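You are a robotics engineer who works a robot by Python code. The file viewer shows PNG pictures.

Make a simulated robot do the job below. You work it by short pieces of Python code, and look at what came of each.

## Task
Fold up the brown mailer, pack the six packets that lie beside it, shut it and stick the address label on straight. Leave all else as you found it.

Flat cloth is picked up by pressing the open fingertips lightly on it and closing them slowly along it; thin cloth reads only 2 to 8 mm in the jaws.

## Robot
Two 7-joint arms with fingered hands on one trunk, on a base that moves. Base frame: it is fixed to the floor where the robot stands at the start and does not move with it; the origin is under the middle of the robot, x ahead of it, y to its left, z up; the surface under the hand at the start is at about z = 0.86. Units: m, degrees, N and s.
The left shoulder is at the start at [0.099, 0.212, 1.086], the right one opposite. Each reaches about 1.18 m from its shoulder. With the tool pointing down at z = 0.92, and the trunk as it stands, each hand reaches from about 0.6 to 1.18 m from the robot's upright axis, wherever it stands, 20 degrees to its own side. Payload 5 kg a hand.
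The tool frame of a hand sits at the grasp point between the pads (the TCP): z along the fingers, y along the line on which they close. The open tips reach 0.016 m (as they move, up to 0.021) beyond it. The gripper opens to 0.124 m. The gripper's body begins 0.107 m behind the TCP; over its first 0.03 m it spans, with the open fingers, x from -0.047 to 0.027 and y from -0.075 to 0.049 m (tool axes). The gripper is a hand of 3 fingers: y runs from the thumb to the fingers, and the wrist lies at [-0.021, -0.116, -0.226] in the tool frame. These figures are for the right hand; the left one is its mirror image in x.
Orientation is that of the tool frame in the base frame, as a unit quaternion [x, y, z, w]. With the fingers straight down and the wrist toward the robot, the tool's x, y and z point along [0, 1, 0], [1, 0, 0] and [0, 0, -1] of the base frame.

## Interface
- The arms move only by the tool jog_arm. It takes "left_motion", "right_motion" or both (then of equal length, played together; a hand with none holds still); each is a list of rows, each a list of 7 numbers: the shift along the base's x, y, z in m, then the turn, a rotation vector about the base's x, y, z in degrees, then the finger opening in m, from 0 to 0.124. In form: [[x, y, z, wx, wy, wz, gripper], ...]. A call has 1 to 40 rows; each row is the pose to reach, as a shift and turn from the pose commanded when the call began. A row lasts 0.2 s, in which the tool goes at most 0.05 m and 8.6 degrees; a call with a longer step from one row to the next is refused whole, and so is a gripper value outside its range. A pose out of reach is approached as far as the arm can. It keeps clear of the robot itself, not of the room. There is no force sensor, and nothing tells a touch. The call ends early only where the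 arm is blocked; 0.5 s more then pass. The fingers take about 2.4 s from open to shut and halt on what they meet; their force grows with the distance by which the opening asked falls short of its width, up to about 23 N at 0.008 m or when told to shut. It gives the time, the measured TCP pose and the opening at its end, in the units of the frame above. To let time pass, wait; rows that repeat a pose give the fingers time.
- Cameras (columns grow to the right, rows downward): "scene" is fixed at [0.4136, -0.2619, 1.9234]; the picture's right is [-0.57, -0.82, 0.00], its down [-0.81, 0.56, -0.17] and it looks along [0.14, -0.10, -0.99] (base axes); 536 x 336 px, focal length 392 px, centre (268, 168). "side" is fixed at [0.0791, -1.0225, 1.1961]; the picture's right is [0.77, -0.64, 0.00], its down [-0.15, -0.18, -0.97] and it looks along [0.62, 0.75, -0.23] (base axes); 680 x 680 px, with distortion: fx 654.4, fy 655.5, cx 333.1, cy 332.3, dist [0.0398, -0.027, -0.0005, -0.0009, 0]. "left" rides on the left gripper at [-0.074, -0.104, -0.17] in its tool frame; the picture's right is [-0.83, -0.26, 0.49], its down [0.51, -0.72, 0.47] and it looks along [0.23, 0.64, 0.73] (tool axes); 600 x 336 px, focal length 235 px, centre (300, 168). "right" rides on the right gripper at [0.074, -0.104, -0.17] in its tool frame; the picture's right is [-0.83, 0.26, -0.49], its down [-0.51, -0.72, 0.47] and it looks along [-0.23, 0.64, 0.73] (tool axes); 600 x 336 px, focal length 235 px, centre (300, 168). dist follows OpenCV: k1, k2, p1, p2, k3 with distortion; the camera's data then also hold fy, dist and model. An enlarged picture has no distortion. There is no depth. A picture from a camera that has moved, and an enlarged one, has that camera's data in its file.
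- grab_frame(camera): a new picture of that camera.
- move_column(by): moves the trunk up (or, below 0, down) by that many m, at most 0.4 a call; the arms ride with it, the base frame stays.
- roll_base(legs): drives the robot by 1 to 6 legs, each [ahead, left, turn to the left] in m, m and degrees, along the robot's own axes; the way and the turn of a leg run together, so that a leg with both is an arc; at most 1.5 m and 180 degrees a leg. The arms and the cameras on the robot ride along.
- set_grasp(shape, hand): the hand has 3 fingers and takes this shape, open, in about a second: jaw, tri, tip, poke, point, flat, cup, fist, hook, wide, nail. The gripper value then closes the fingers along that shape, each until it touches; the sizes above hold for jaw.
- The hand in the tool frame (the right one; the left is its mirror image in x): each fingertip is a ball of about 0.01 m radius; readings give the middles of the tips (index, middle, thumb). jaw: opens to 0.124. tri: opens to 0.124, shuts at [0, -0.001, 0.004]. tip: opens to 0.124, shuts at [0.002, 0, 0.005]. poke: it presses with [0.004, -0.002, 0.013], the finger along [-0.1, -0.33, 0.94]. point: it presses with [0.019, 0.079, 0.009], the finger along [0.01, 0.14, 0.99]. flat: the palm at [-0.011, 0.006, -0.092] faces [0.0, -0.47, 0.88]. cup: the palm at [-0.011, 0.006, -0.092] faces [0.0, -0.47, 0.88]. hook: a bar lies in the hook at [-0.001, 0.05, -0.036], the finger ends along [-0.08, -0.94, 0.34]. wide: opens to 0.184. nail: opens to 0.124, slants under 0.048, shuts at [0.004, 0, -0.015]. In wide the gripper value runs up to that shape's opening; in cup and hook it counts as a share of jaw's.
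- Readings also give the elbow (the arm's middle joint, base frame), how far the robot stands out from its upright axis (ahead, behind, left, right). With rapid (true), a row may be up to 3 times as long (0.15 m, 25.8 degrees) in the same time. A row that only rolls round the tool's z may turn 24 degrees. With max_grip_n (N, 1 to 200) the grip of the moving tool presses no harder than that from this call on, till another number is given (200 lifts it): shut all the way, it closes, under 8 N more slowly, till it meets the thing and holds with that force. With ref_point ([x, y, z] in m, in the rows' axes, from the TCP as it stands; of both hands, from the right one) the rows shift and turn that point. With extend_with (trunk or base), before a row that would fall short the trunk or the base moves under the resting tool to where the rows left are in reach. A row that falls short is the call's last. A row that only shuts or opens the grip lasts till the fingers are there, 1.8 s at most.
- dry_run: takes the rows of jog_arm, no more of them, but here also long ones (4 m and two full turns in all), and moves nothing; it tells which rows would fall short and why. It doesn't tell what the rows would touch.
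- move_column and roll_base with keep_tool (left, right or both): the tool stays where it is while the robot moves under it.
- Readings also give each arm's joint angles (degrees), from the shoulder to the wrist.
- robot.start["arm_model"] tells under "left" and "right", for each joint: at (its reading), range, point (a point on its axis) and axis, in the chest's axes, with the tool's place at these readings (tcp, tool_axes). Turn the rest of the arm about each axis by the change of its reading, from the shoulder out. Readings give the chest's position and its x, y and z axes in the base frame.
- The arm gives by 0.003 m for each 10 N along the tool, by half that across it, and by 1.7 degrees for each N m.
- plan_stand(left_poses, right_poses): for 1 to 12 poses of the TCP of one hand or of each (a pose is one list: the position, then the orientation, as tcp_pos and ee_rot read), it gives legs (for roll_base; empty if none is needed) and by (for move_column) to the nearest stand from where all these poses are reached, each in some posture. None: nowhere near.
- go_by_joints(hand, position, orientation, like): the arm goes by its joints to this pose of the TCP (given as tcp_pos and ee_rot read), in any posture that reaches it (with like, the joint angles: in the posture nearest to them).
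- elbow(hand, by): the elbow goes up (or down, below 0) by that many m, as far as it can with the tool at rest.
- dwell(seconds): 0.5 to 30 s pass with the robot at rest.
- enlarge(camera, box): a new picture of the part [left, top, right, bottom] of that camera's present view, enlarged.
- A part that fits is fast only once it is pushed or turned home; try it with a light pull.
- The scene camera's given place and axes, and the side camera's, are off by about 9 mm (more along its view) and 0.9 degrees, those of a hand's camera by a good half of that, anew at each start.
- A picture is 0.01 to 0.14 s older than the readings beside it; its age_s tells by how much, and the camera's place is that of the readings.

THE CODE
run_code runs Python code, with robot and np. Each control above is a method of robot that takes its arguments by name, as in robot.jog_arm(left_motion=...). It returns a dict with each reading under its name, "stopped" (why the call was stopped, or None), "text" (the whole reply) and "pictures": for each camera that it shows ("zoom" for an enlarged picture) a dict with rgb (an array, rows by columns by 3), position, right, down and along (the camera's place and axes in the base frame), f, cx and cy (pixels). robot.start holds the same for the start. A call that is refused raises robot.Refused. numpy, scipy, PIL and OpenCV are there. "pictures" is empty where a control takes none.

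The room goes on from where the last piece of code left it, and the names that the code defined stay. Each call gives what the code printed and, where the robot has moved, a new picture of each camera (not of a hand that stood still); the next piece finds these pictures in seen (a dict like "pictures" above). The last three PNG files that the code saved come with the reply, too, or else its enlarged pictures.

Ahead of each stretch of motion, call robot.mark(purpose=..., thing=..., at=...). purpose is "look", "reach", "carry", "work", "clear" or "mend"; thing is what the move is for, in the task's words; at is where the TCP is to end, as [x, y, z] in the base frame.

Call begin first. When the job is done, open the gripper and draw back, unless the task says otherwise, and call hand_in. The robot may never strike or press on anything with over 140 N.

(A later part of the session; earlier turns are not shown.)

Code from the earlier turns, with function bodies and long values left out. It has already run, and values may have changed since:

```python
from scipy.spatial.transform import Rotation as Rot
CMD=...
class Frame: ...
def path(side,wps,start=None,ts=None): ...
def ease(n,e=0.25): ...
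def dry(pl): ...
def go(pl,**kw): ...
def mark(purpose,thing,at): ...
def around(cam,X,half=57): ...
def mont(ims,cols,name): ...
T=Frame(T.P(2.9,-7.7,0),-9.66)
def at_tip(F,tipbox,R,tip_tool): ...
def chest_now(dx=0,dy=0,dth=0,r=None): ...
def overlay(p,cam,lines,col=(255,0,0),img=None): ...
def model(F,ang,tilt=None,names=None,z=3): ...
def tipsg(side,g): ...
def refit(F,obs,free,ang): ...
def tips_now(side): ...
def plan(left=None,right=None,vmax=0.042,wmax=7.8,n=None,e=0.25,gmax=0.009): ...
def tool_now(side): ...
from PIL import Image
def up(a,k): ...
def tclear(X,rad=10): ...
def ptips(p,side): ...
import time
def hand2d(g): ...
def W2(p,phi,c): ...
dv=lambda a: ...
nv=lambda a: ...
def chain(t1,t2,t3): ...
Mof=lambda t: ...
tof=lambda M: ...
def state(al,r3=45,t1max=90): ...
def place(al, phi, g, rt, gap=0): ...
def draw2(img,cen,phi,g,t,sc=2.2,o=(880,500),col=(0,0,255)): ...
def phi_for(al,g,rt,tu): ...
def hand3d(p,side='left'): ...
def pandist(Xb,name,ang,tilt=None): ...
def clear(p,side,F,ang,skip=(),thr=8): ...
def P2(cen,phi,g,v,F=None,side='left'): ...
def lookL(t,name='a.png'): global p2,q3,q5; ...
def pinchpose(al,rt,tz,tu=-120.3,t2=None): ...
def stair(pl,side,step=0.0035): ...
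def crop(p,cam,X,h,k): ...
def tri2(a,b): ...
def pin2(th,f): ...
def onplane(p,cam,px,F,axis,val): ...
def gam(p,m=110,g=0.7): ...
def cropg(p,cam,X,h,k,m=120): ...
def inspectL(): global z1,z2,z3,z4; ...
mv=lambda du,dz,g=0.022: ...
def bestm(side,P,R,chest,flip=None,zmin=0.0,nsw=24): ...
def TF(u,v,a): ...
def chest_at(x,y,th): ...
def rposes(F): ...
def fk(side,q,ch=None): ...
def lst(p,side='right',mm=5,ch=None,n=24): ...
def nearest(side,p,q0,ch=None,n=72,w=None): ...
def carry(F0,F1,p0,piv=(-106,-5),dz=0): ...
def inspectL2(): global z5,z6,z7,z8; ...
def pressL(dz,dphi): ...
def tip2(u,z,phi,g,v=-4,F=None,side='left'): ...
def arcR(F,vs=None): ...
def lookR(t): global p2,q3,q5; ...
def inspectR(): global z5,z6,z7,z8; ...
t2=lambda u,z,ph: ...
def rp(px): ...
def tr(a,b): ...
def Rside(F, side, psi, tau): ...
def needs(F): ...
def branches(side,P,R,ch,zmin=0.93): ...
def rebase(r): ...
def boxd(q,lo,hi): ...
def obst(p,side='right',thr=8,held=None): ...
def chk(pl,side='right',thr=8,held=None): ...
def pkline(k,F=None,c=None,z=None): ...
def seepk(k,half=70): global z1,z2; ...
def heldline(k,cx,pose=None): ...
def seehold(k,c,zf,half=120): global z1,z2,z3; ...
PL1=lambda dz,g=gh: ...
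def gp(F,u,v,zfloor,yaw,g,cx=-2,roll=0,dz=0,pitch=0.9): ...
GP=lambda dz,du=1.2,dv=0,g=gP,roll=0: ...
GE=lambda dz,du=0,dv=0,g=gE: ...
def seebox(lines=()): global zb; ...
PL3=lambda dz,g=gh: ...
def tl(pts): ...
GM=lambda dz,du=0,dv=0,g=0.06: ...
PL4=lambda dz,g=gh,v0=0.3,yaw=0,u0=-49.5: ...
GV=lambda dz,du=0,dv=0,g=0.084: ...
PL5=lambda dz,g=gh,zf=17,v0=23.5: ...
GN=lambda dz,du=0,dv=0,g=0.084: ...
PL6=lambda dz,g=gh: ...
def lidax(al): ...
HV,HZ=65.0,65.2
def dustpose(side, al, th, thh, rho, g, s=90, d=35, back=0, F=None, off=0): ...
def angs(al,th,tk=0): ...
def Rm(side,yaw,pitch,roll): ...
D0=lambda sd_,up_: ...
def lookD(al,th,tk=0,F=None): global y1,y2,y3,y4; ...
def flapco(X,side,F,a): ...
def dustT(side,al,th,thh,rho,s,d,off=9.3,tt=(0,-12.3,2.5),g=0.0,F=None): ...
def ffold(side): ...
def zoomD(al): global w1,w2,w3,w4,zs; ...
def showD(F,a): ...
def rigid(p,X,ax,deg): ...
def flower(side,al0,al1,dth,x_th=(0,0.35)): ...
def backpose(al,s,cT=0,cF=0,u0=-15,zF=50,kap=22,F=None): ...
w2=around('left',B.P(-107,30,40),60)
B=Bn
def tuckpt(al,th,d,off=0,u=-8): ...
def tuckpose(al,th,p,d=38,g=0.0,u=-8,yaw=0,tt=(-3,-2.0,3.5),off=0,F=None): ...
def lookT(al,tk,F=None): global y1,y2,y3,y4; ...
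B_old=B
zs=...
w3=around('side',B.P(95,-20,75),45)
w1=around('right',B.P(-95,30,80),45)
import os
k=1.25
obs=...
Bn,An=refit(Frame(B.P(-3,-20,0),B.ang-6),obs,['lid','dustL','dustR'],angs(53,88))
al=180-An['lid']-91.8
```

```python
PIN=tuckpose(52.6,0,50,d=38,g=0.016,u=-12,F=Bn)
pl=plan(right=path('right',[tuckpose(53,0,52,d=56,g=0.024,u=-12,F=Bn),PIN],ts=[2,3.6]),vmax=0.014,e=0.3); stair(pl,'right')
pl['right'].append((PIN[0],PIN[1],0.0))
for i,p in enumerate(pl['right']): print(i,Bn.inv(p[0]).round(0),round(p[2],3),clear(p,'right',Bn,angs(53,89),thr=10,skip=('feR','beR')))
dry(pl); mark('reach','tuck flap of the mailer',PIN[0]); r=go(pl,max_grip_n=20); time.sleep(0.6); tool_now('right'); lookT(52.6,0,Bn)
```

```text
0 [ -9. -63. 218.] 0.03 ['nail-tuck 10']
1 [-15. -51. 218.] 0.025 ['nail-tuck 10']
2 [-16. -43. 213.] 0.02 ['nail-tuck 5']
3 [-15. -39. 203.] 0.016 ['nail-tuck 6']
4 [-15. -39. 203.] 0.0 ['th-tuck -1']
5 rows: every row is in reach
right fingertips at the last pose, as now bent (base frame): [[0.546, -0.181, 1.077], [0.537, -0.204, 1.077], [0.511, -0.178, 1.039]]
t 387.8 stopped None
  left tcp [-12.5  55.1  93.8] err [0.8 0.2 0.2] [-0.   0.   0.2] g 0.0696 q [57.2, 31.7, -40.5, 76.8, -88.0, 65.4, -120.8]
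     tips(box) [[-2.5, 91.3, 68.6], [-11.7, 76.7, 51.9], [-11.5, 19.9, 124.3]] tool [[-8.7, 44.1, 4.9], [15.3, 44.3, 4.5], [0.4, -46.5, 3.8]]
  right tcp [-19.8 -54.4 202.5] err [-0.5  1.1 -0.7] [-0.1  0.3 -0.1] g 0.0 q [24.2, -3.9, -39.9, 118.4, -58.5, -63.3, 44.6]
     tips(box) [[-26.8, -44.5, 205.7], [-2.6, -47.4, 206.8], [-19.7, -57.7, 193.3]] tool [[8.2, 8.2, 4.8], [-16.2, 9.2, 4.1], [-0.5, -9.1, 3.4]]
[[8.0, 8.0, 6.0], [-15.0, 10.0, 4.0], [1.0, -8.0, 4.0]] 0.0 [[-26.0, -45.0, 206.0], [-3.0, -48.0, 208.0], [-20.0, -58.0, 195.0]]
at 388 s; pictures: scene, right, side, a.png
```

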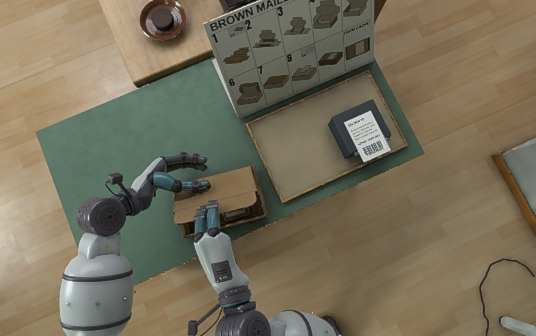

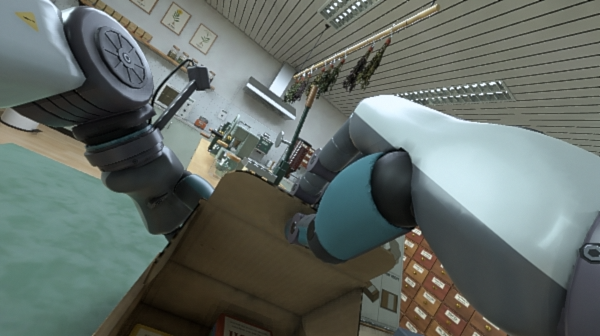

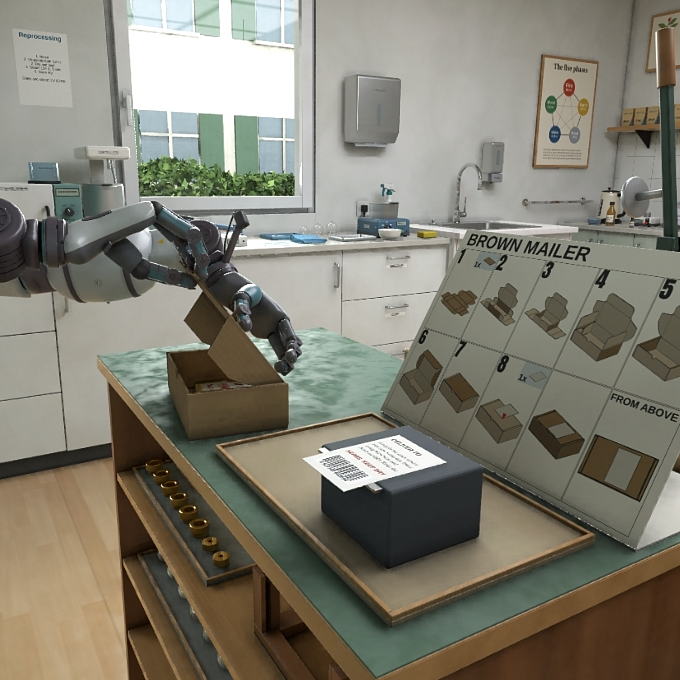

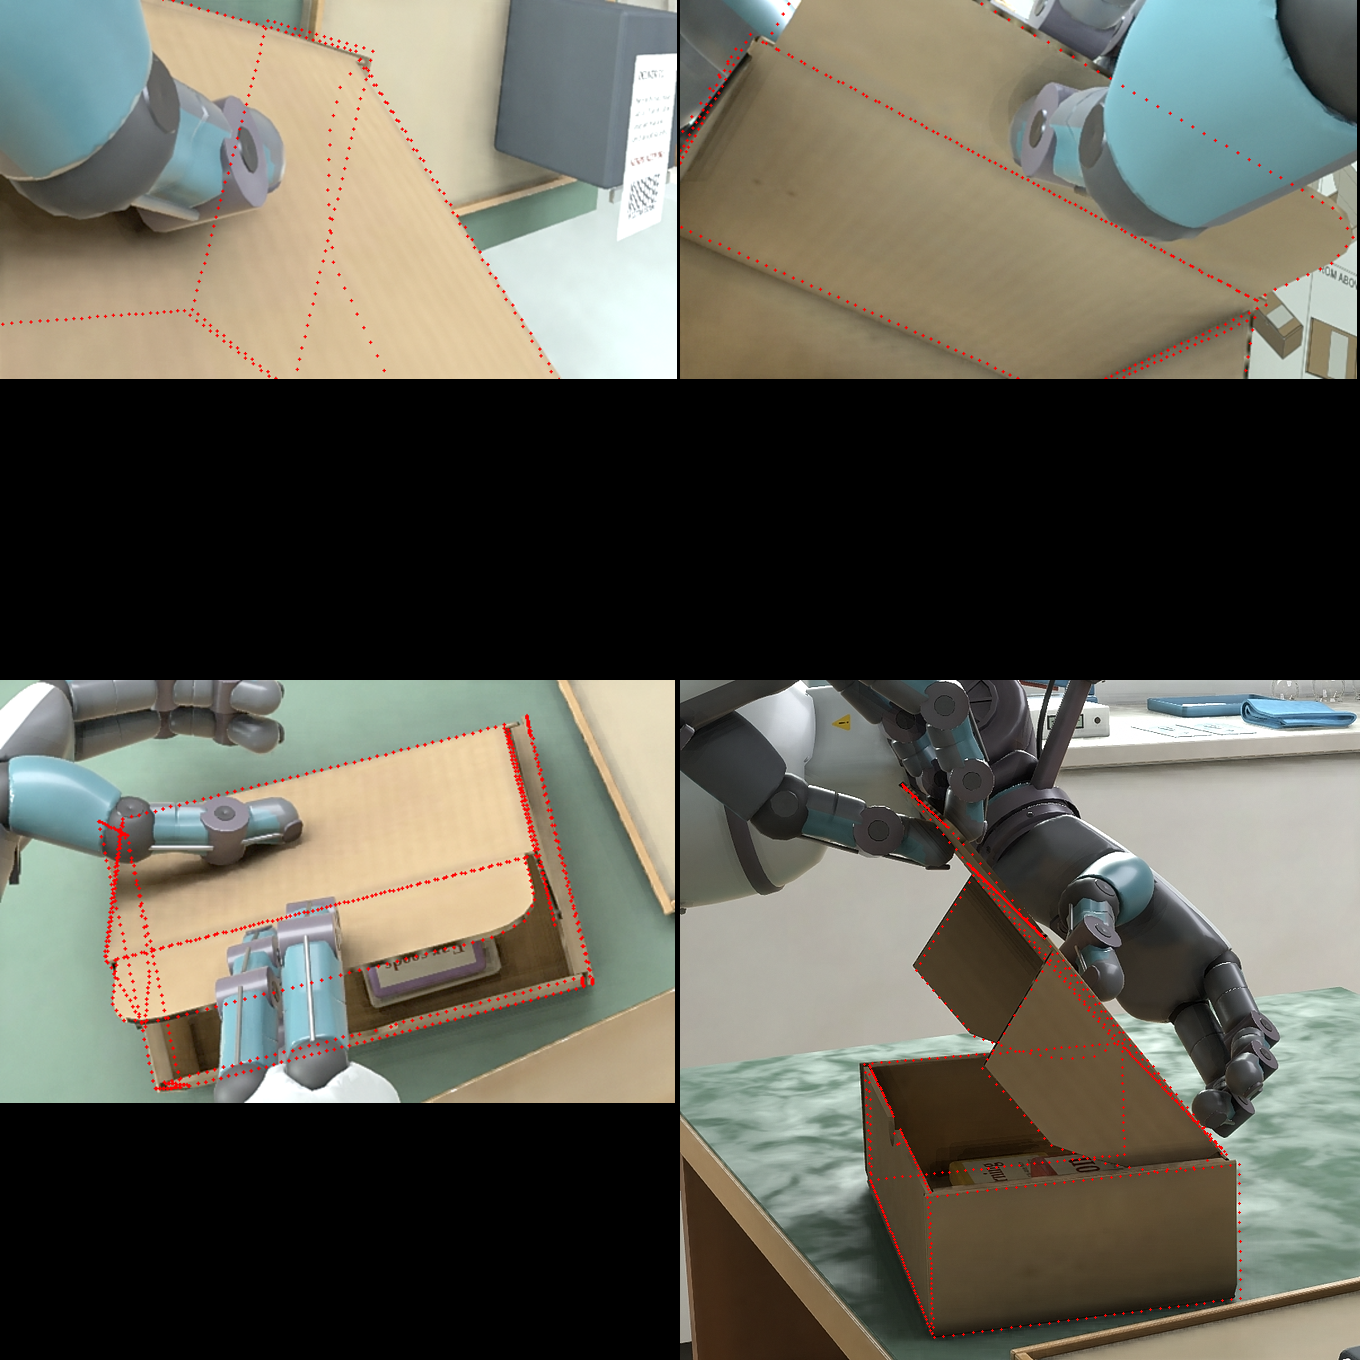

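```python
B=B_old; TT=(-3,0,4.2)
def Fmix(F0,F1,w): return Frame(F0.o*(1-w)+F1.o*w,F0.ang*(1-w)+F1.ang*w)
X0=Bn.inv(CMD['right'][0]+CMD['right'][1].apply(np.array(TT)/1000)); print(X0,np.hypot(X0[1]-HV,X0[2]-HZ)-131,np.degrees(np.arctan2(X0[2]-HZ,HV-X0[1])))
p0=tuckpose(53.2,0,50,d=36.5,u=-12,tt=TT,F=Bn); dp=CMD['right'][0]-p0[0]; print(dp*1000)
def f1(x):
    w=np.interp(x,[0,0.45],[0,1]); w=w*w*(3-2*w)*0.5+w*0.5
    al=np.interp(x,[0,0.38,1],[53.2,43,42.8]); th=np.interp(x,[0,0.2,0.45,0.7,1],[0,2,10,26,46]); p=np.interp(x,[0,0.45,0.7,1],[50,72,86,98])
    q_=tuckpose(al,th,p,d=36.5,u=-12,tt=TT,F=Fmix(Bn,B,w)); return (q_[0]+dp*(1-w),q_[1],0.0)
pl=plan(right=f1,wmax=5.0,e=0.15); print(len(pl['right']))
for i,p in enumerate(pl['right']): print(i,B.inv(p[0]).round(0))
dry(pl); mark('work','tuck flap of the mailer',pl['right'][-1][0]); r=go(pl); time.sleep(0.6); tool_now('right'); tool_now('left'); print(B.inv(r['right_elbow']).round(0)); lookT(42.8,46)
```

```text
[-12.     -35.8247 200.5382] 37.76626714278345 53.314503150193524
[-0.4593  0.1656  1.2157]
13
0 [-19. -57. 201.]
1 [-19. -60. 196.]
2 [-18. -62. 191.]
3 [-17. -64. 184.]
4 [-16. -66. 178.]
5 [-15. -66. 175.]
6 [-15. -67. 172.]
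7 [-15. -69. 168.]
8 [-15. -70. 165.]
9 [-15. -71. 161.]
10 [-15. -72. 157.]
11 [-15. -72. 154.]
12 [-15. -72. 152.]
13 rows: every row is in reach
right fingertips at the last pose, as now bent (base frame): [[0.513, -0.176, 1.018], [0.506, -0.199, 1.019], [0.511, -0.184, 1.001]]
t 390.8 stopped None
  left tcp [-13.8  54.9  94.1] err [-0.5 -0.1  0.5] [0.4 0.1 0.1] g 0.0699 q [57.2, 31.7, -40.4, 76.8, -88.1, 65.2, -121.1]
     tips(box) [[-3.8, 91.2, 69.1], [-12.0, 78.0, 51.4], [-12.0, 20.0, 124.2]] tool [[-8.7, 44.1, 4.9], [14.8, 46.0, 5.3], [-0.1, -45.9, 4.4]]
  right tcp [-16.3 -74.2 152. ] err [-1.3 -2.5  0.4] [-0.1  0.2  0.5] g 0.0 q [32.9, 16.4, -60.7, 95.0, -115.2, -70.8, 111.0]
     tips(box) [[-24.1, -70.8, 161.2], [-0.8, -70.6, 161.9], [-16.2, -69.0, 145.2]] tool [[7.8, 8.6, 4.7], [-15.5, 9.4, 4.8], [-0.2, -7.5, 4.2]]
[[8.0, 8.0, 5.0], [-14.0, 9.0, 5.0], [0.0, -8.0, 4.0]] 0.0 [[-23.0, -68.0, 161.0], [-1.0, -68.0, 162.0], [-15.0, -67.0, 144.0]]
[[-9.0, 44.0, 5.0], [15.0, 46.0, 6.0], [-0.0, -45.0, 4.0]] 0.069 [[-3.0, 91.0, 69.0], [-11.0, 78.0, 51.0], [-12.0, 21.0, 124.0]]
[ 391. -498.   42.]
at 391 s; pictures: scene, right, side, a.png
```

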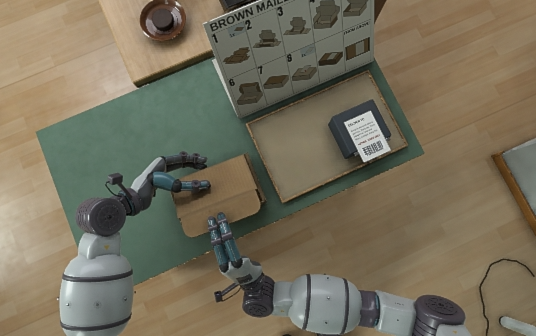

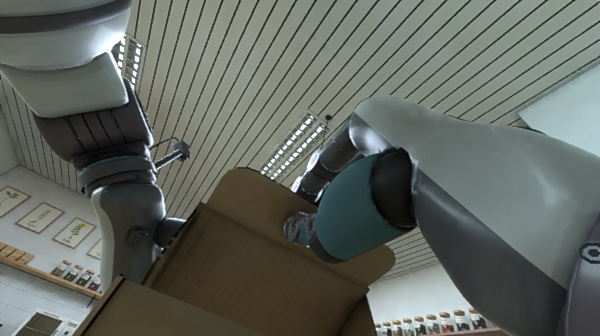

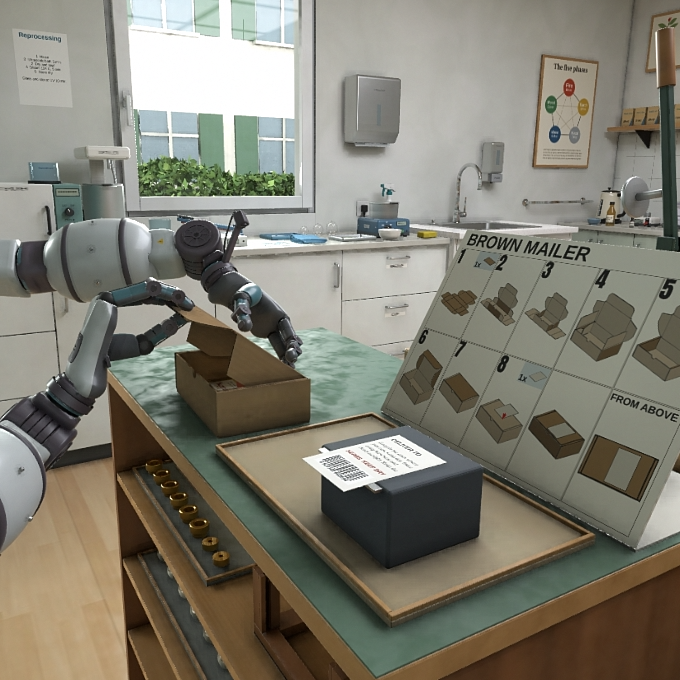

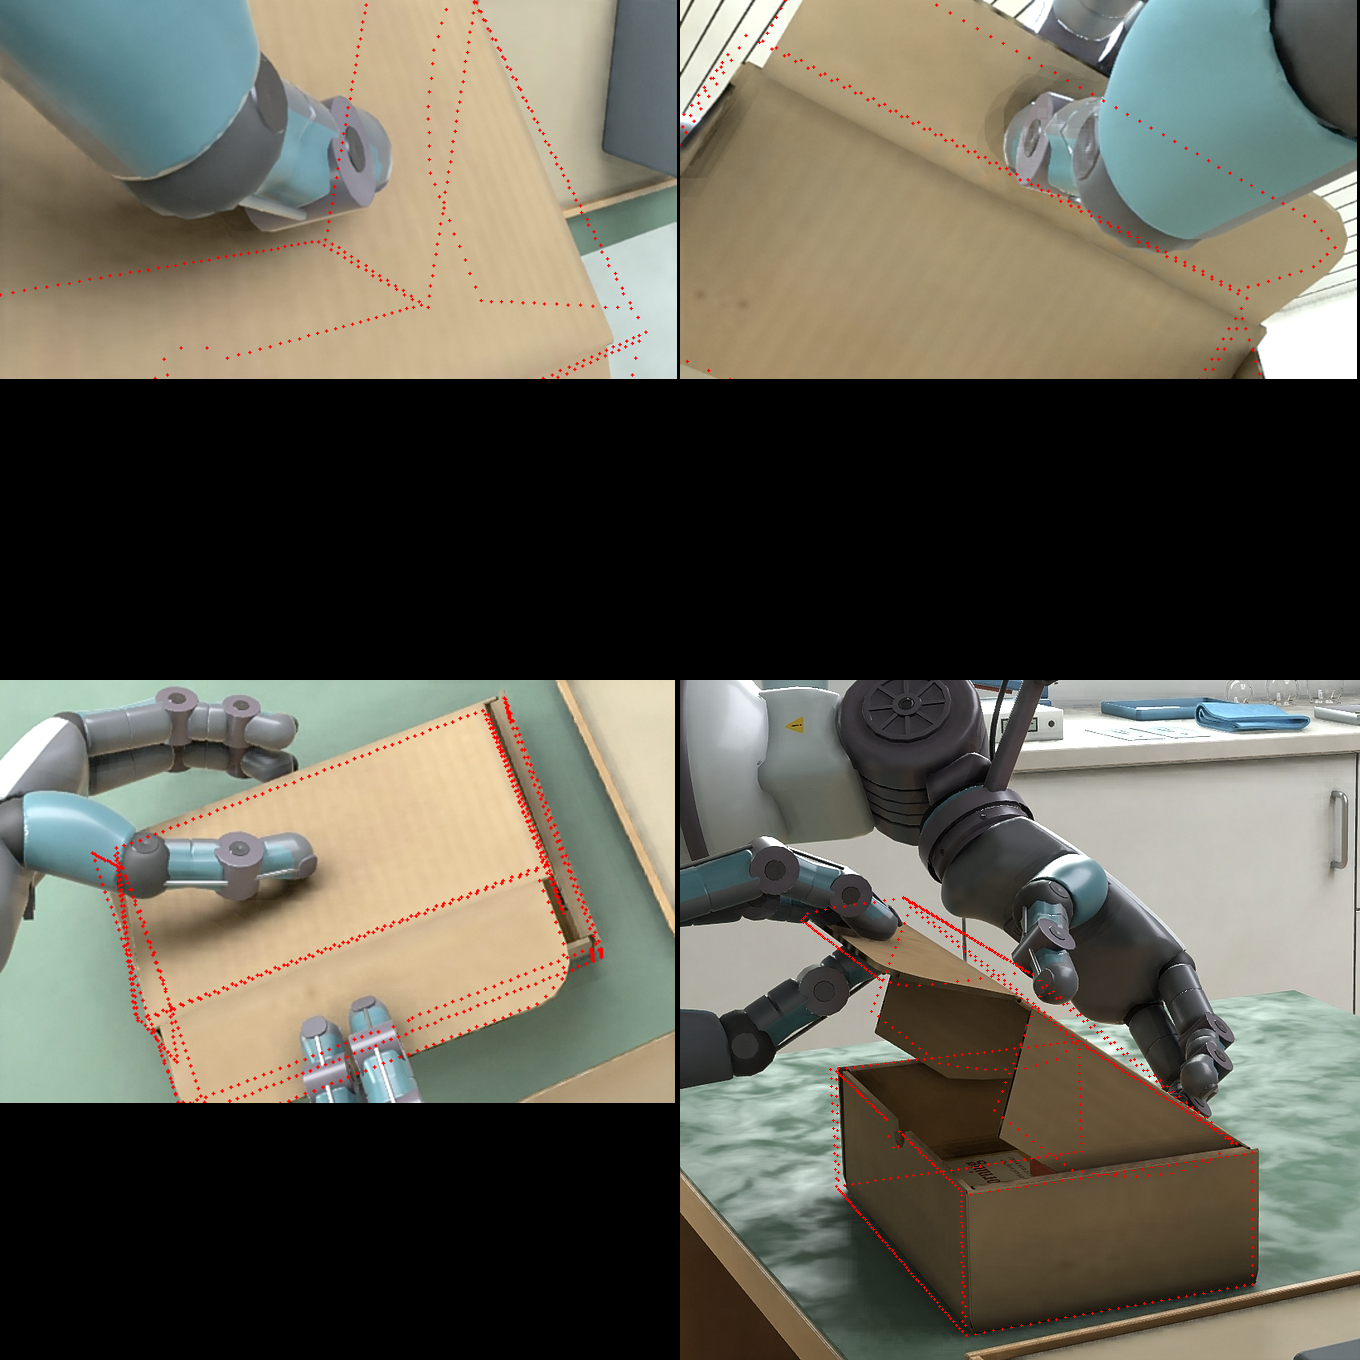

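```python
def zoomT(al,tk):
    global zs,w1,w2,w3
    c=tuckpt(al,tk,0,u=0)
    zs=[around('scene',B.P(*x),18) for x in ((107,66,64),(107,-66,64),c+[-98,0,0],c+[98,0,0])]
    w3=around('side',B.P(tuckpt(al,tk,25,u=90)+[0,0,-15]),50); w1=around('right',B.P(tuckpt(al,tk,25,u=-90)),50)
def showT(F,al,tk):
    a=angs(al,90,tk); nm=['lid','tuck','dustR','outR','outL','front']
    im=[up(overlay(z,'scene',model(F,a,names=nm,z=0),img=gam(z,170)),1.0) for z in zs]
    o=np.zeros((672+680,1280,3),np.uint8)
    for i,x in enumerate(im): o[(i//2)*336:(i//2)*336+x.shape[0],(i%2)*600:(i%2)*600+x.shape[1]]=x
    x=overlay(w3,'side',model(F,a,names=nm,z=0),img=gam(w3,150)); o[672:,:680]=x
    x=overlay(w1,'right',model(F,a,names=nm,z=0),img=gam(w1,130)); o[672:672+x.shape[0],680:680+x.shape[1]]=x
    Image.fromarray(o).save('a.png')
zoomT(38,25); showT(Frame(B.P(0,3,0),B.ang),38,25)
```

```text
at 391 s; pictures: a.png
```

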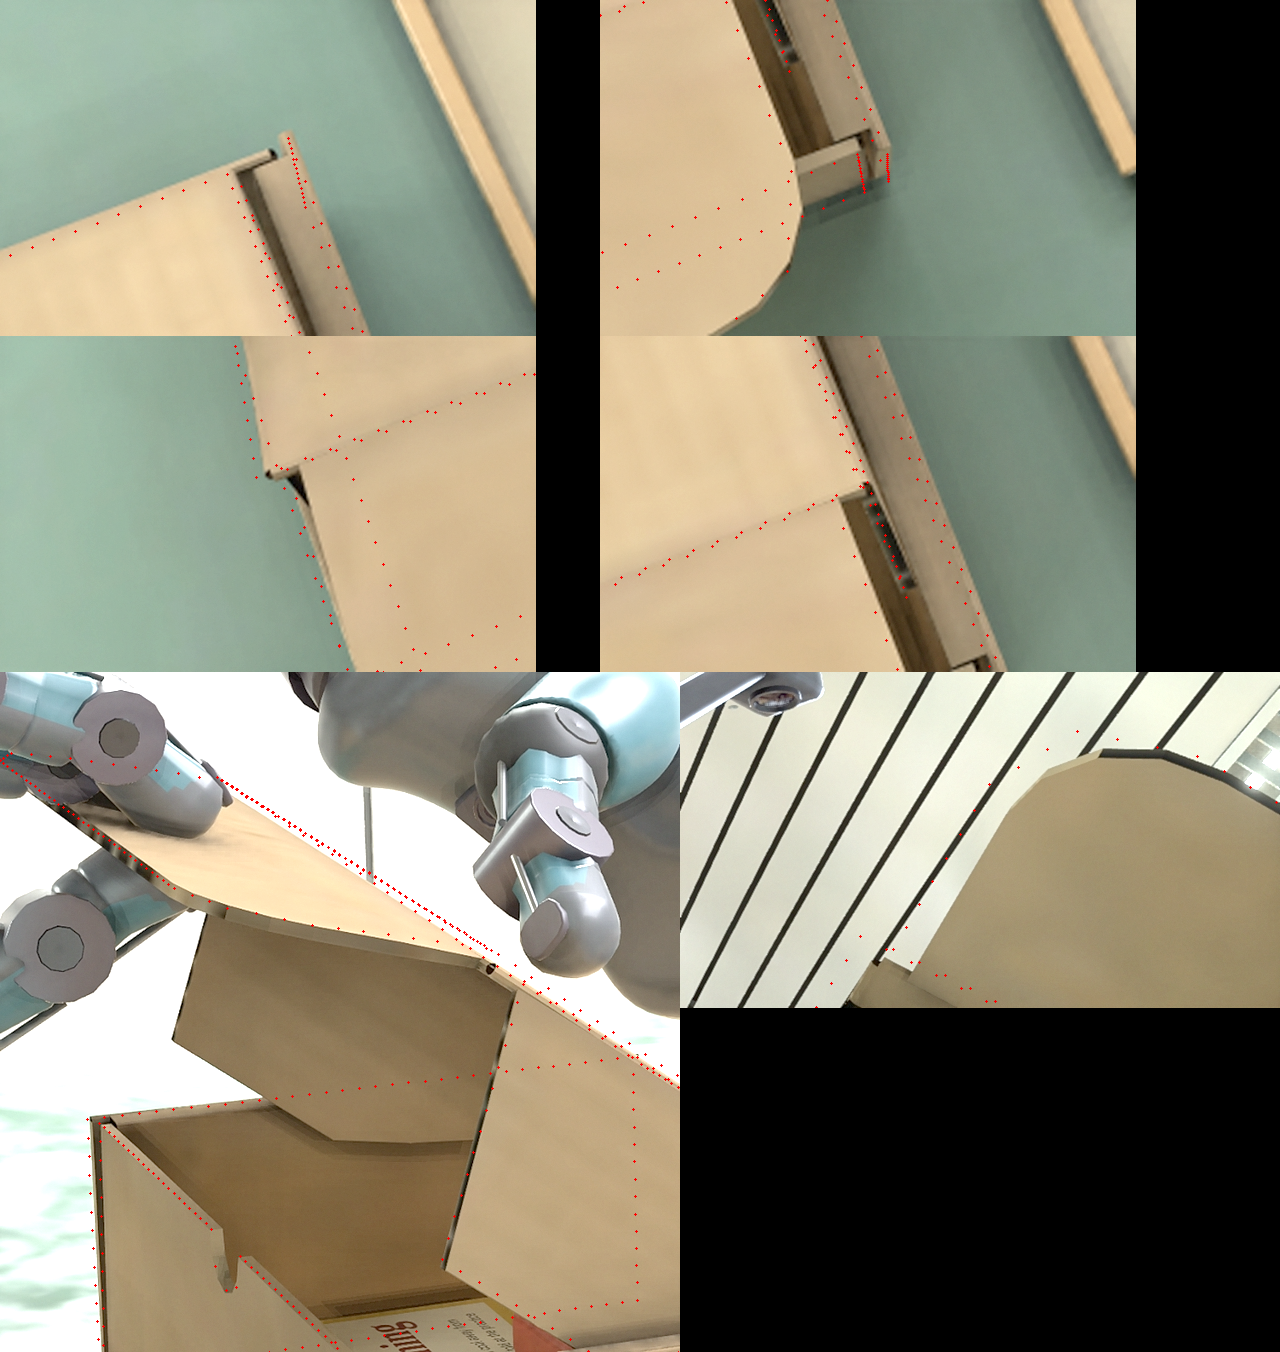

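```python
B=Frame(B.P(0,3.5,0),B.ang)
p0=tuckpose(37.5,24,98,d=36,u=-12,tt=TT); dp=CMD['right'][0]-p0[0]; print(dp@B.M*1000); dp1=B.M@np.array([0,1.3,-0.5])/1000
def f2(x):
    q_=tuckpose(np.interp(x,[0,0.7,1],[37.5,41.3,41.3]),24+54*x,np.interp(x,[0,0.8,1],[98,112,112]),d=36,u=-12,tt=TT); return (q_[0]+dp*(1-x)+dp1*x,q_[1],0.0)
pl=plan(right=f2,n=10,wmax=5.0,e=0.2); print(len(pl['right']))
for i,p in enumerate(pl['right']): print(i,B.inv(p[0]).round(0),clear(p,'right',B,angs(41,90,78),thr=22,skip=('tuck','lid','feL','feR','beL','beR','dustR','dustL')))
dry(pl); r=go(pl); time.sleep(0.6); tool_now('right'); tool_now('left'); print(B.inv(r['right_elbow']).round(0)); zoomT(41,76); showT(B,41,76)
```

```text
[ 0.      2.8729 -1.1825]
10
0 [-15. -75. 150.] []
1 [-15. -75. 148.] []
2 [-15. -74. 146.] []
3 [-15. -74. 143.] []
4 [-15. -72. 141.] []
5 [-15. -71. 139.] []
6 [-15. -69. 136.] []
7 [-15. -68. 133.] []
8 [-15. -66. 130.] ['th-front 20']
9 [-15. -65. 128.] ['th-front 18']
10 rows: every row is in reach
right fingertips at the last pose, as now bent (base frame): [[0.52, -0.178, 0.996], [0.515, -0.2, 0.997], [0.523, -0.186, 0.98]]
t 393.3 stopped None
  left tcp [-14.   52.6  94.7] err [-0.7  1.2  1.1] [0.9 0.  0.2] g 0.0695 q [57.2, 31.6, -40.3, 76.8, -88.2, 64.8, -121.4]
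     tips(box) [[-4.1, 89.2, 70.1], [-12.7, 74.5, 52.3], [-12.2, 17.5, 124.5]] tool [[-8.7, 44.1, 4.9], [15.9, 44.7, 5.3], [-0.1, -45.9, 4.4]]
  right tcp [-15.6 -68.  130. ] err [-0.6 -3.1  1.9] [0.3 0.1 0.3] g 0.0 q [38.1, 13.4, -64.1, 79.0, -127.2, -84.8, 122.5]
     tips(box) [[-23.4, -66.9, 139.8], [-0.1, -67.2, 139.8], [-15.7, -61.8, 123.1]] tool [[7.8, 8.6, 4.7], [-15.5, 8.8, 4.4], [0.0, -8.7, 3.1]]
[[8.0, 8.0, 5.0], [-16.0, 9.0, 5.0], [-0.0, -9.0, 4.0]] 0.0 [[-23.0, -63.0, 138.0], [1.0, -64.0, 138.0], [-15.0, -58.0, 121.0]]
[[-9.0, 44.0, 5.0], [16.0, 45.0, 5.0], [-0.0, -45.0, 4.0]] 0.069 [[-3.0, 87.0, 69.0], [-12.0, 73.0, 51.0], [-12.0, 18.0, 124.0]]
[ 362. -463.   53.]
at 394 s; pictures: scene, right, side, a.png
```

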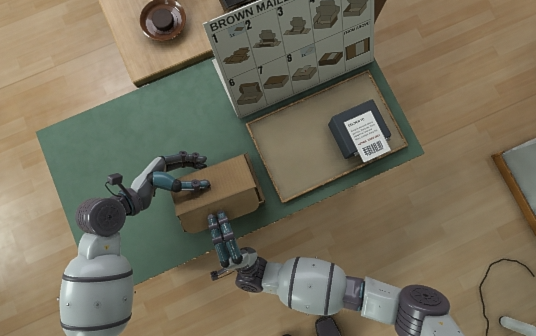

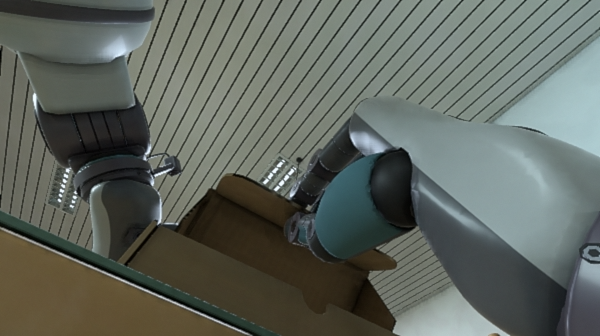

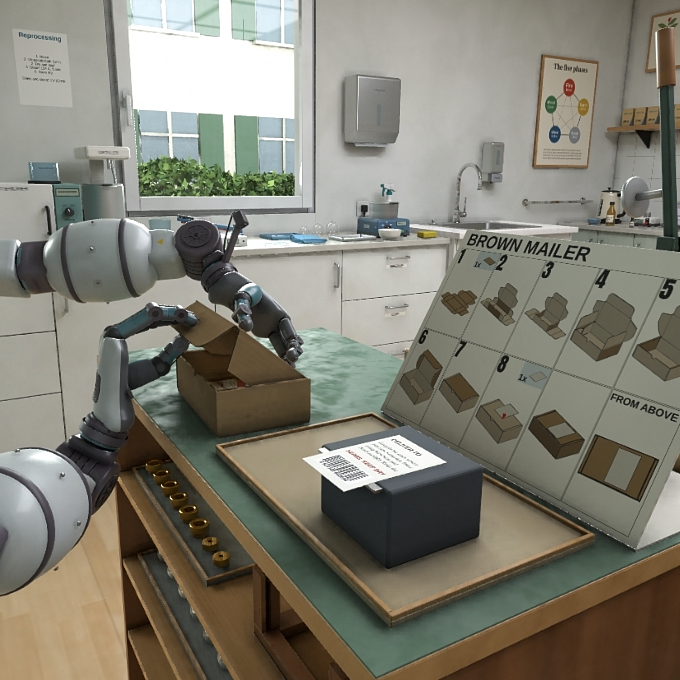

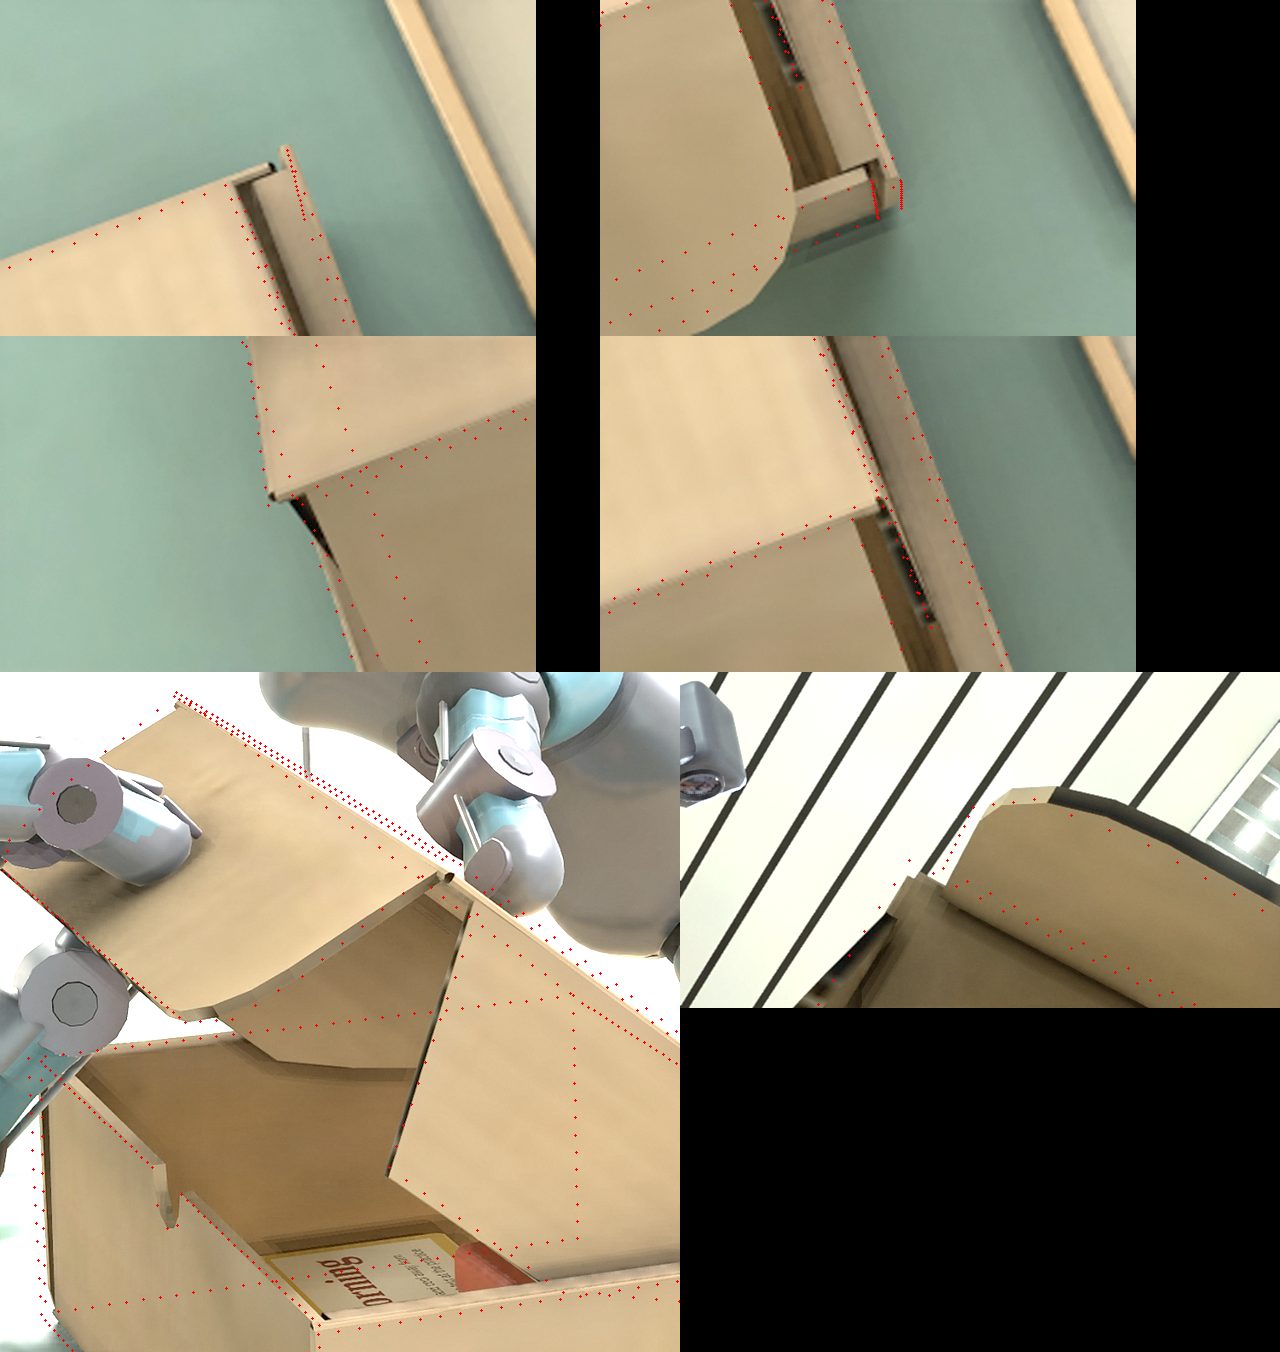

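```python
def meas(side):
    p=robot.grab_frame(camera=side)['pictures'][side]; A=np.array([p['right'],p['down'],p['along']],float).T; u_,_,vt=np.linalg.svd(A); A=u_@vt
    return np.array(p['position']),A
g_=robot.grab_frame(camera='right'); print([k for k in g_ if k!='pictures'])
for s in ('left','right'):
    c,A=meas(s); sx=-1 if s=='left' else 1
    print(s,((c-(CMD[s][0]+CMD[s][1].apply([sx*.074,-.104,-.17])))@B.M*1000).round(1))
from scipy.optimize import fsolve
def seg2(P_,a,b):
    t=np.clip((P_-a)@(b-a)/((b-a)@(b-a)),0,1); return np.linalg.norm(P_-(a+t[:,None]*(b-a)),axis=1)
def ftip(g): t=tipsg('right',g); return (t[0]+t[1])/2
def pushpose(al,th,p,d,g,off=10.3,u=-12,ff=(0,0),F=None):
    F=F or B; R=F.R(0,p); return (at_tip(F,tuckpt(al,th,d,off,u)+[0,ff[0],ff[1]],R,ftip(g)),R,g)
def evalp(P_,al,th):
    n,X,r=hand3d(P_,'right'); q=B.inv(X)[:,1:]; n=np.array(n); k=n=='th'; nl=n=='nail'
    a,b=tuckpt(al,th,0)[1:],tuckpt(al,th,57)[1:]
    return (seg2(q[k],a,b)-r[k]-1.5).min().round(1),(seg2(q[k],np.array([-65,63.5]),np.array([-66.5,0]))-r[k]-1.5).min().round(1),(seg2(q[nl][:2],a,b)-1.5).min().round(1),(seg2(q[nl][2:],a,b)-1.5).min().round(1),(tclear(X,0)-r).min().round(0)
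print(ftip(0),ftip(0.03),B.inv(CMD['right'][0]+CMD['right'][1].apply(ftip(0)/1000)),tuckpt(40.6,75,36,10.3,-12))
for th,p,g in ((75,112,0),(80,110,0.008),(84,105,0.014),(87,98,0.02),(89,90,0.024),(91,82,0.026),(94,75,0.026),(100,72,0.022),(106,72,0.016)):
    lam=90-41+th-p; d=36-9*np.radians(lam-12)
    print(th,p,g,'lam',lam,'d',d.round(1),'thumb-flap,thumb-wall,fnail,tnail,table',[float(x) for x in evalp(pushpose(41,th,p,d,g),41,th)],'| d=36',[float(x) for x in evalp(pushpose(41,th,p,36,g),41,th)])
```

```text
['stopped', 'text', 'taken']
left [-0.8 -1.2  0.1]
right [ 0.6 -2.8 -0.3]
[-4. 10.  5.] [-3.2977 24.7233  5.1376] [-11.     -63.9838 139.2172] [-12.     -69.9878 138.6113]
75 112 0 lam 12 d 36.0 thumb-flap,thumb-wall,fnail,tnail,table [-1.0, 22.1, -0.7, 4.6, 34.0] | d=36 [-1.0, 22.1, -0.7, 4.6, 34.0]
80 110 0.008 lam 19 d 34.9 thumb-flap,thumb-wall,fnail,tnail,table [5.6, 12.9, -1.3, 12.1, 36.0] | d=36 [5.6, 12.8, -1.3, 12.1, 37.0]
84 105 0.014 lam 28 d 33.5 thumb-flap,thumb-wall,fnail,tnail,table [8.6, 7.3, -0.2, 17.0, 46.0] | d=36 [8.6, 6.8, -0.2, 17.0, 48.0]
87 98 0.02 lam 38 d 31.9 thumb-flap,thumb-wall,fnail,tnail,table [9.7, 5.7, 0.7, 20.3, 55.0] | d=36 [10.4, 6.2, 0.7, 20.3, 52.0]
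89 90 0.024 lam 48 d 30.3 thumb-flap,thumb-wall,fnail,tnail,table [8.8, 9.2, 1.3, 20.1, 60.0] | d=36 [11.7, 8.3, 1.3, 20.1, 56.0]
91 82 0.026 lam 58 d 28.8 thumb-flap,thumb-wall,fnail,tnail,table [6.9, 13.4, 1.6, 16.8, 66.0] | d=36 [12.5, 11.3, 1.6, 18.5, 61.0]
94 75 0.026 lam 68 d 27.2 thumb-flap,thumb-wall,fnail,tnail,table [4.3, 17.2, 1.5, 11.9, 70.0] | d=36 [12.8, 13.2, 1.5, 16.5, 63.0]
100 72 0.022 lam 77 d 25.8 thumb-flap,thumb-wall,fnail,tnail,table [0.3, 19.8, 1.0, 5.1, 75.0] | d=36 [10.4, 13.8, 1.0, 12.0, 66.0]
106 72 0.016 lam 83 d 24.8 thumb-flap,thumb-wall,fnail,tnail,table [-2.0, 22.1, 0.4, 0.8, 79.0] | d=36 [6.6, 14.7, 0.4, 6.3, 69.0]
at 394 s; pictures: none, as the robot has not moved
```

```python
def nailt(g): nl=hand2d(g)['N'][0][0]; return np.array([-3.7,nl[0],nl[1]])
def nailpose(al,th,p,d,g,off=1.5,u=-12,ff=(2.6,-1.0),F=None):
    F=F or B; R=F.R(0,p); return (at_tip(F,tuckpt(al,th,d,off,u)+[0,ff[0],ff[1]],R,nailt(g)),R,g)
B=Frame(B.P(0,0.4,0),B.ang)
real=np.array(r['right_tcp_pos'])+Rot.from_quat(r['right_ee_rot']).apply((nailt(0)+[0,-1.3,-0.4])/1000); X=B.inv(real); C=tuckpt(40.6,74.5,0,u=X[0]); e=tuckpt(40.6,74.5,1,u=X[0])-C; o=tuckpt(40.6,74.5,0,1,u=X[0])-C
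print('nail d,off',(X-C)@e,(X-C)@o, nailt(0),nailt(0.03))
KN=np.array([(74.5,112,0.0),(80,110,0.008),(84,104,0.015),(87,97,0.021),(89,89,0.027),(91,81,0.031),(94,73,0.031),(98,66,0.031)])
for th,p,g in KN: print(th,p,g,[[float(x) for x in evalp(nailpose(a_,th,p,d_,g,ff=(0,0)),a_,th)] for a_,d_ in ((40.6,22),(38.5,22))])
for al,th,p in ((38,103,62),(35,106,58),(31,108,58),(28,109,58),(25,109,58),(22,107,58),(19,104,58)):
    P_=nailpose(al,th,p,22,0.031,ff=(0,0)); print(al,th,p,[float(x) for x in evalp(P_,al,th)],tuckpt(al,th,57,1.5).round(1),B.inv(ptips(P_,'right')).round(0).tolist(),branches('right',P_[0],P_[1],chest_now(),zmin=0.7))
```

```text
nail d,off 23.767761775527873 0.09965046529243209 [-3.7     2.6841 16.2462] [-3.7    18.2386 16.8827]
74.5 112.0 0.0 [[-1.6, 22.4, 0.0, 4.0, 31.0], [-2.2, 20.5, 0.0, 3.9, 33.0]]
80.0 110.0 0.008 [[3.7, 14.3, -0.0, 10.3, 34.0], [3.0, 12.5, -0.0, 10.1, 37.0]]
84.0 104.0 0.015 [[6.1, 10.7, -0.0, 14.8, 47.0], [5.1, 8.0, -0.0, 14.3, 49.0]]
87.0 97.0 0.021 [[5.8, 9.8, 0.0, 16.9, 61.0], [4.6, 8.4, -0.0, 16.2, 56.0]]
89.0 89.0 0.027 [[4.7, 12.7, 0.0, 17.1, 66.0], [3.5, 11.0, 0.0, 16.1, 62.0]]
91.0 81.0 0.031 [[3.7, 16.5, -0.0, 14.1, 69.0], [2.9, 14.0, -0.0, 12.8, 65.0]]
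94.0 73.0 0.031 [[1.5, 21.7, -0.0, 7.5, 75.0], [1.5, 18.7, -0.0, 6.3, 71.0]]
98.0 66.0 0.031 [[3.7, 25.3, -0.0, 2.3, 81.0], [4.6, 22.6, -0.0, 2.2, 77.0]]
38 103 62 [9.3, 23.4, -0.0, 5.8, 79.0] [ -8.  -63.7  94.8] [[-24.0, -56.0, 138.0], [-1.0, -57.0, 138.0], [-16.0, -83.0, 93.0]] 31 [45, 23, -74, 112, -63, -79, 84] z0.95 | 31 [45, 23, -74, 112, 117, 79, -96] z0.95
35 106 58 [15.1, 22.6, -0.0, 11.7, 76.0] [ -8.  -62.3  86.9] [[-24.0, -57.0, 132.0], [-1.0, -58.0, 132.0], [-16.0, -87.0, 89.0]] 30 [47, 23, -75, 113, -57, -81, 83] z0.96 | 30 [47, 23, -75, 113, 123, 81, -97] z0.96
31 108 58 [18.7, 19.0, -0.0, 15.3, 68.0] [ -8.  -61.6  77.5] [[-24.0, -60.0, 123.0], [-1.0, -61.0, 123.0], [-16.0, -90.0, 81.0]] 31 [45, 23, -74, 113, -58, -80, 83] z0.95 | 31 [45, 23, -74, 113, 122, 80, -97] z0.95
28 109 58 [21.2, 17.6, -0.0, 17.8, 62.0] [ -8.  -61.1  70.6] [[-24.0, -62.0, 117.0], [-1.0, -63.0, 117.0], [-16.0, -92.0, 74.0]] 31 [44, 23, -73, 112, -59, -79, 83] z0.95 | 31 [44, 23, -73, 112, 121, 79, -97] z0.95
25 109 58 [23.0, 17.8, -0.0, 19.5, 55.0] [ -8.  -61.2  64. ] [[-24.0, -64.0, 111.0], [-1.0, -65.0, 111.0], [-16.0, -93.0, 68.0]] 32 [43, 23, -73, 112, -60, -78, 83] z0.94 | 32 [43, 23, -73, 112, 120, 78, -97] z0.94
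22 107 58 [23.6, 19.8, -0.0, 20.1, 49.0] [ -8.  -62.9  57.6] [[-24.0, -66.0, 104.0], [-1.0, -67.0, 104.0], [-16.0, -96.0, 61.0]] 32 [42, 22, -72, 112, -61, -78, 84] z0.94 | 32 [42, 22, -72, 112, 119, 78, -96] z0.94
19 104 58 [23.6, 22.0, -0.0, 20.1, 42.0] [ -8.  -65.3  51.2] [[-24.0, -68.0, 98.0], [-1.0, -69.0, 98.0], [-16.0, -98.0, 55.0]] 32 [41, 22, -72, 111, -62, -77, 84] z0.93 | 32 [41, 22, -72, 111, 118, 77, -96] z0.93
at 394 s; pictures: none, as the robot has not moved
```

```python
KN=np.array([(74.5,112,0.0),(80,110,0.008),(84,104,0.016),(87,97,0.024),(89,89,0.031),(91,81,0.037),(94,73,0.038),(99,64,0.038)])
xs=np.linspace(0,1,len(KN)); p0=nailpose(40.6,74.5,112,23.5,0.0); dp=CMD['right'][0]-p0[0]; print(dp@B.M*1000)
def f3(x):
    th,p,g=[np.interp(x,xs,KN[:,i]) for i in range(3)]; q_=nailpose(40.6-0.6*x,th,p,23.5+0.5*x,g); return (q_[0]+dp*(1-x)**2,q_[1],g)
pl=plan(right=f3,n=13,wmax=5.5,e=0.12); stair(pl,'right')
for i,p in enumerate(pl['right']):
    x=ease(len(pl['right']),0.12)[i]; th=np.interp(x,xs,KN[:,0]); print(i,B.inv(p[0]).round(0),round(p[2],4),[float(v) for v in evalp(p,40.6-0.6*x,th)])
dry(pl); r=go(pl); time.sleep(0.6); tool_now('right'); tool_now('left'); zoomT(40,99); showT(B,40,99)
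```

```text
[ 0.7     0.9905 -0.9425]
0 [-15. -65. 126.] 0.0 [2.5, 17.7, 1.8, 8.6, 29.0]
1 [-15. -64. 123.] 0.0072 [6.6, 11.6, 0.4, 13.1, 32.0]
2 [-15. -63. 121.] 0.0118 [8.7, 9.4, 0.3, 16.3, 39.0]
3 [-15. -63. 119.] 0.0165 [10.2, 6.0, 0.2, 19.1, 46.0]
4 [-15. -64. 117.] 0.0211 [11.0, 4.3, 0.1, 21.2, 55.0]
5 [-15. -64. 115.] 0.0255 [10.9, 4.9, -0.0, 22.5, 56.0]
6 [-16. -66. 114.] 0.0295 [10.9, 6.3, -0.1, 22.7, 59.0]
7 [-16. -67. 113.] 0.0332 [11.3, 7.5, -0.2, 21.9, 60.0]
8 [-16. -69. 112.] 0.0332 [10.4, 9.5, 0.7, 19.5, 62.0]
9 [-16. -70. 113.] 0.038 [11.1, 10.3, -0.4, 18.3, 62.0]
10 [-16. -71. 114.] 0.038 [10.1, 13.2, -0.3, 15.2, 66.0]
11 [-16. -72. 115.] 0.038 [10.2, 16.6, -0.3, 12.4, 70.0]
12 [-16. -72. 116.] 0.038 [10.9, 18.6, -0.3, 11.6, 73.0]
13 rows: every row is in reach
right fingertips at the last pose, as now bent (base frame): [[0.521, -0.177, 0.98], [0.515, -0.2, 0.98], [0.51, -0.183, 0.965]]
t 396.7 stopped None
  left tcp [-13.4  52.9  95.2] err [-0.1  1.8  1.6] [0.5 0.  0.3] g 0.0683 q [57.2, 31.7, -40.4, 76.8, -88.1, 65.1, -121.0]
     tips(box) [[-3.4, 89.3, 70.3], [-12.3, 73.4, 54.1], [-11.3, 19.0, 125.4]] tool [[-8.7, 44.1, 4.9], [15.7, 42.9, 5.1], [-1.0, -45.2, 4.2]]
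  right tcp [-16.8 -73.9 118.7] err [-1.1 -2.2  3. ] [ 0.6 -0.1  0. ] g 0.0369 q [24.2, 12.4, -50.5, 110.8, -77.7, -55.9, 77.8]
     tips(box) [[-24.7, -57.3, 142.0], [-1.7, -57.1, 143.3], [-17.1, -82.3, 91.2]] tool [[7.9, 28.2, 5.0], [-15.1, 29.4, 4.6], [0.4, -28.5, 4.2]]
[[8.0, 28.0, 5.0], [-15.0, 30.0, 6.0], [0.0, -29.0, 5.0]] 0.038 [[-24.0, -54.0, 139.0], [-1.0, -53.0, 140.0], [-16.0, -80.0, 88.0]]
[[-9.0, 44.0, 5.0], [15.0, 43.0, 5.0], [-1.0, -47.0, 5.0]] 0.069 [[-3.0, 87.0, 69.0], [-12.0, 71.0, 53.0], [-11.0, 16.0, 125.0]]
at 397 s; pictures: scene, right, side, a.png
```

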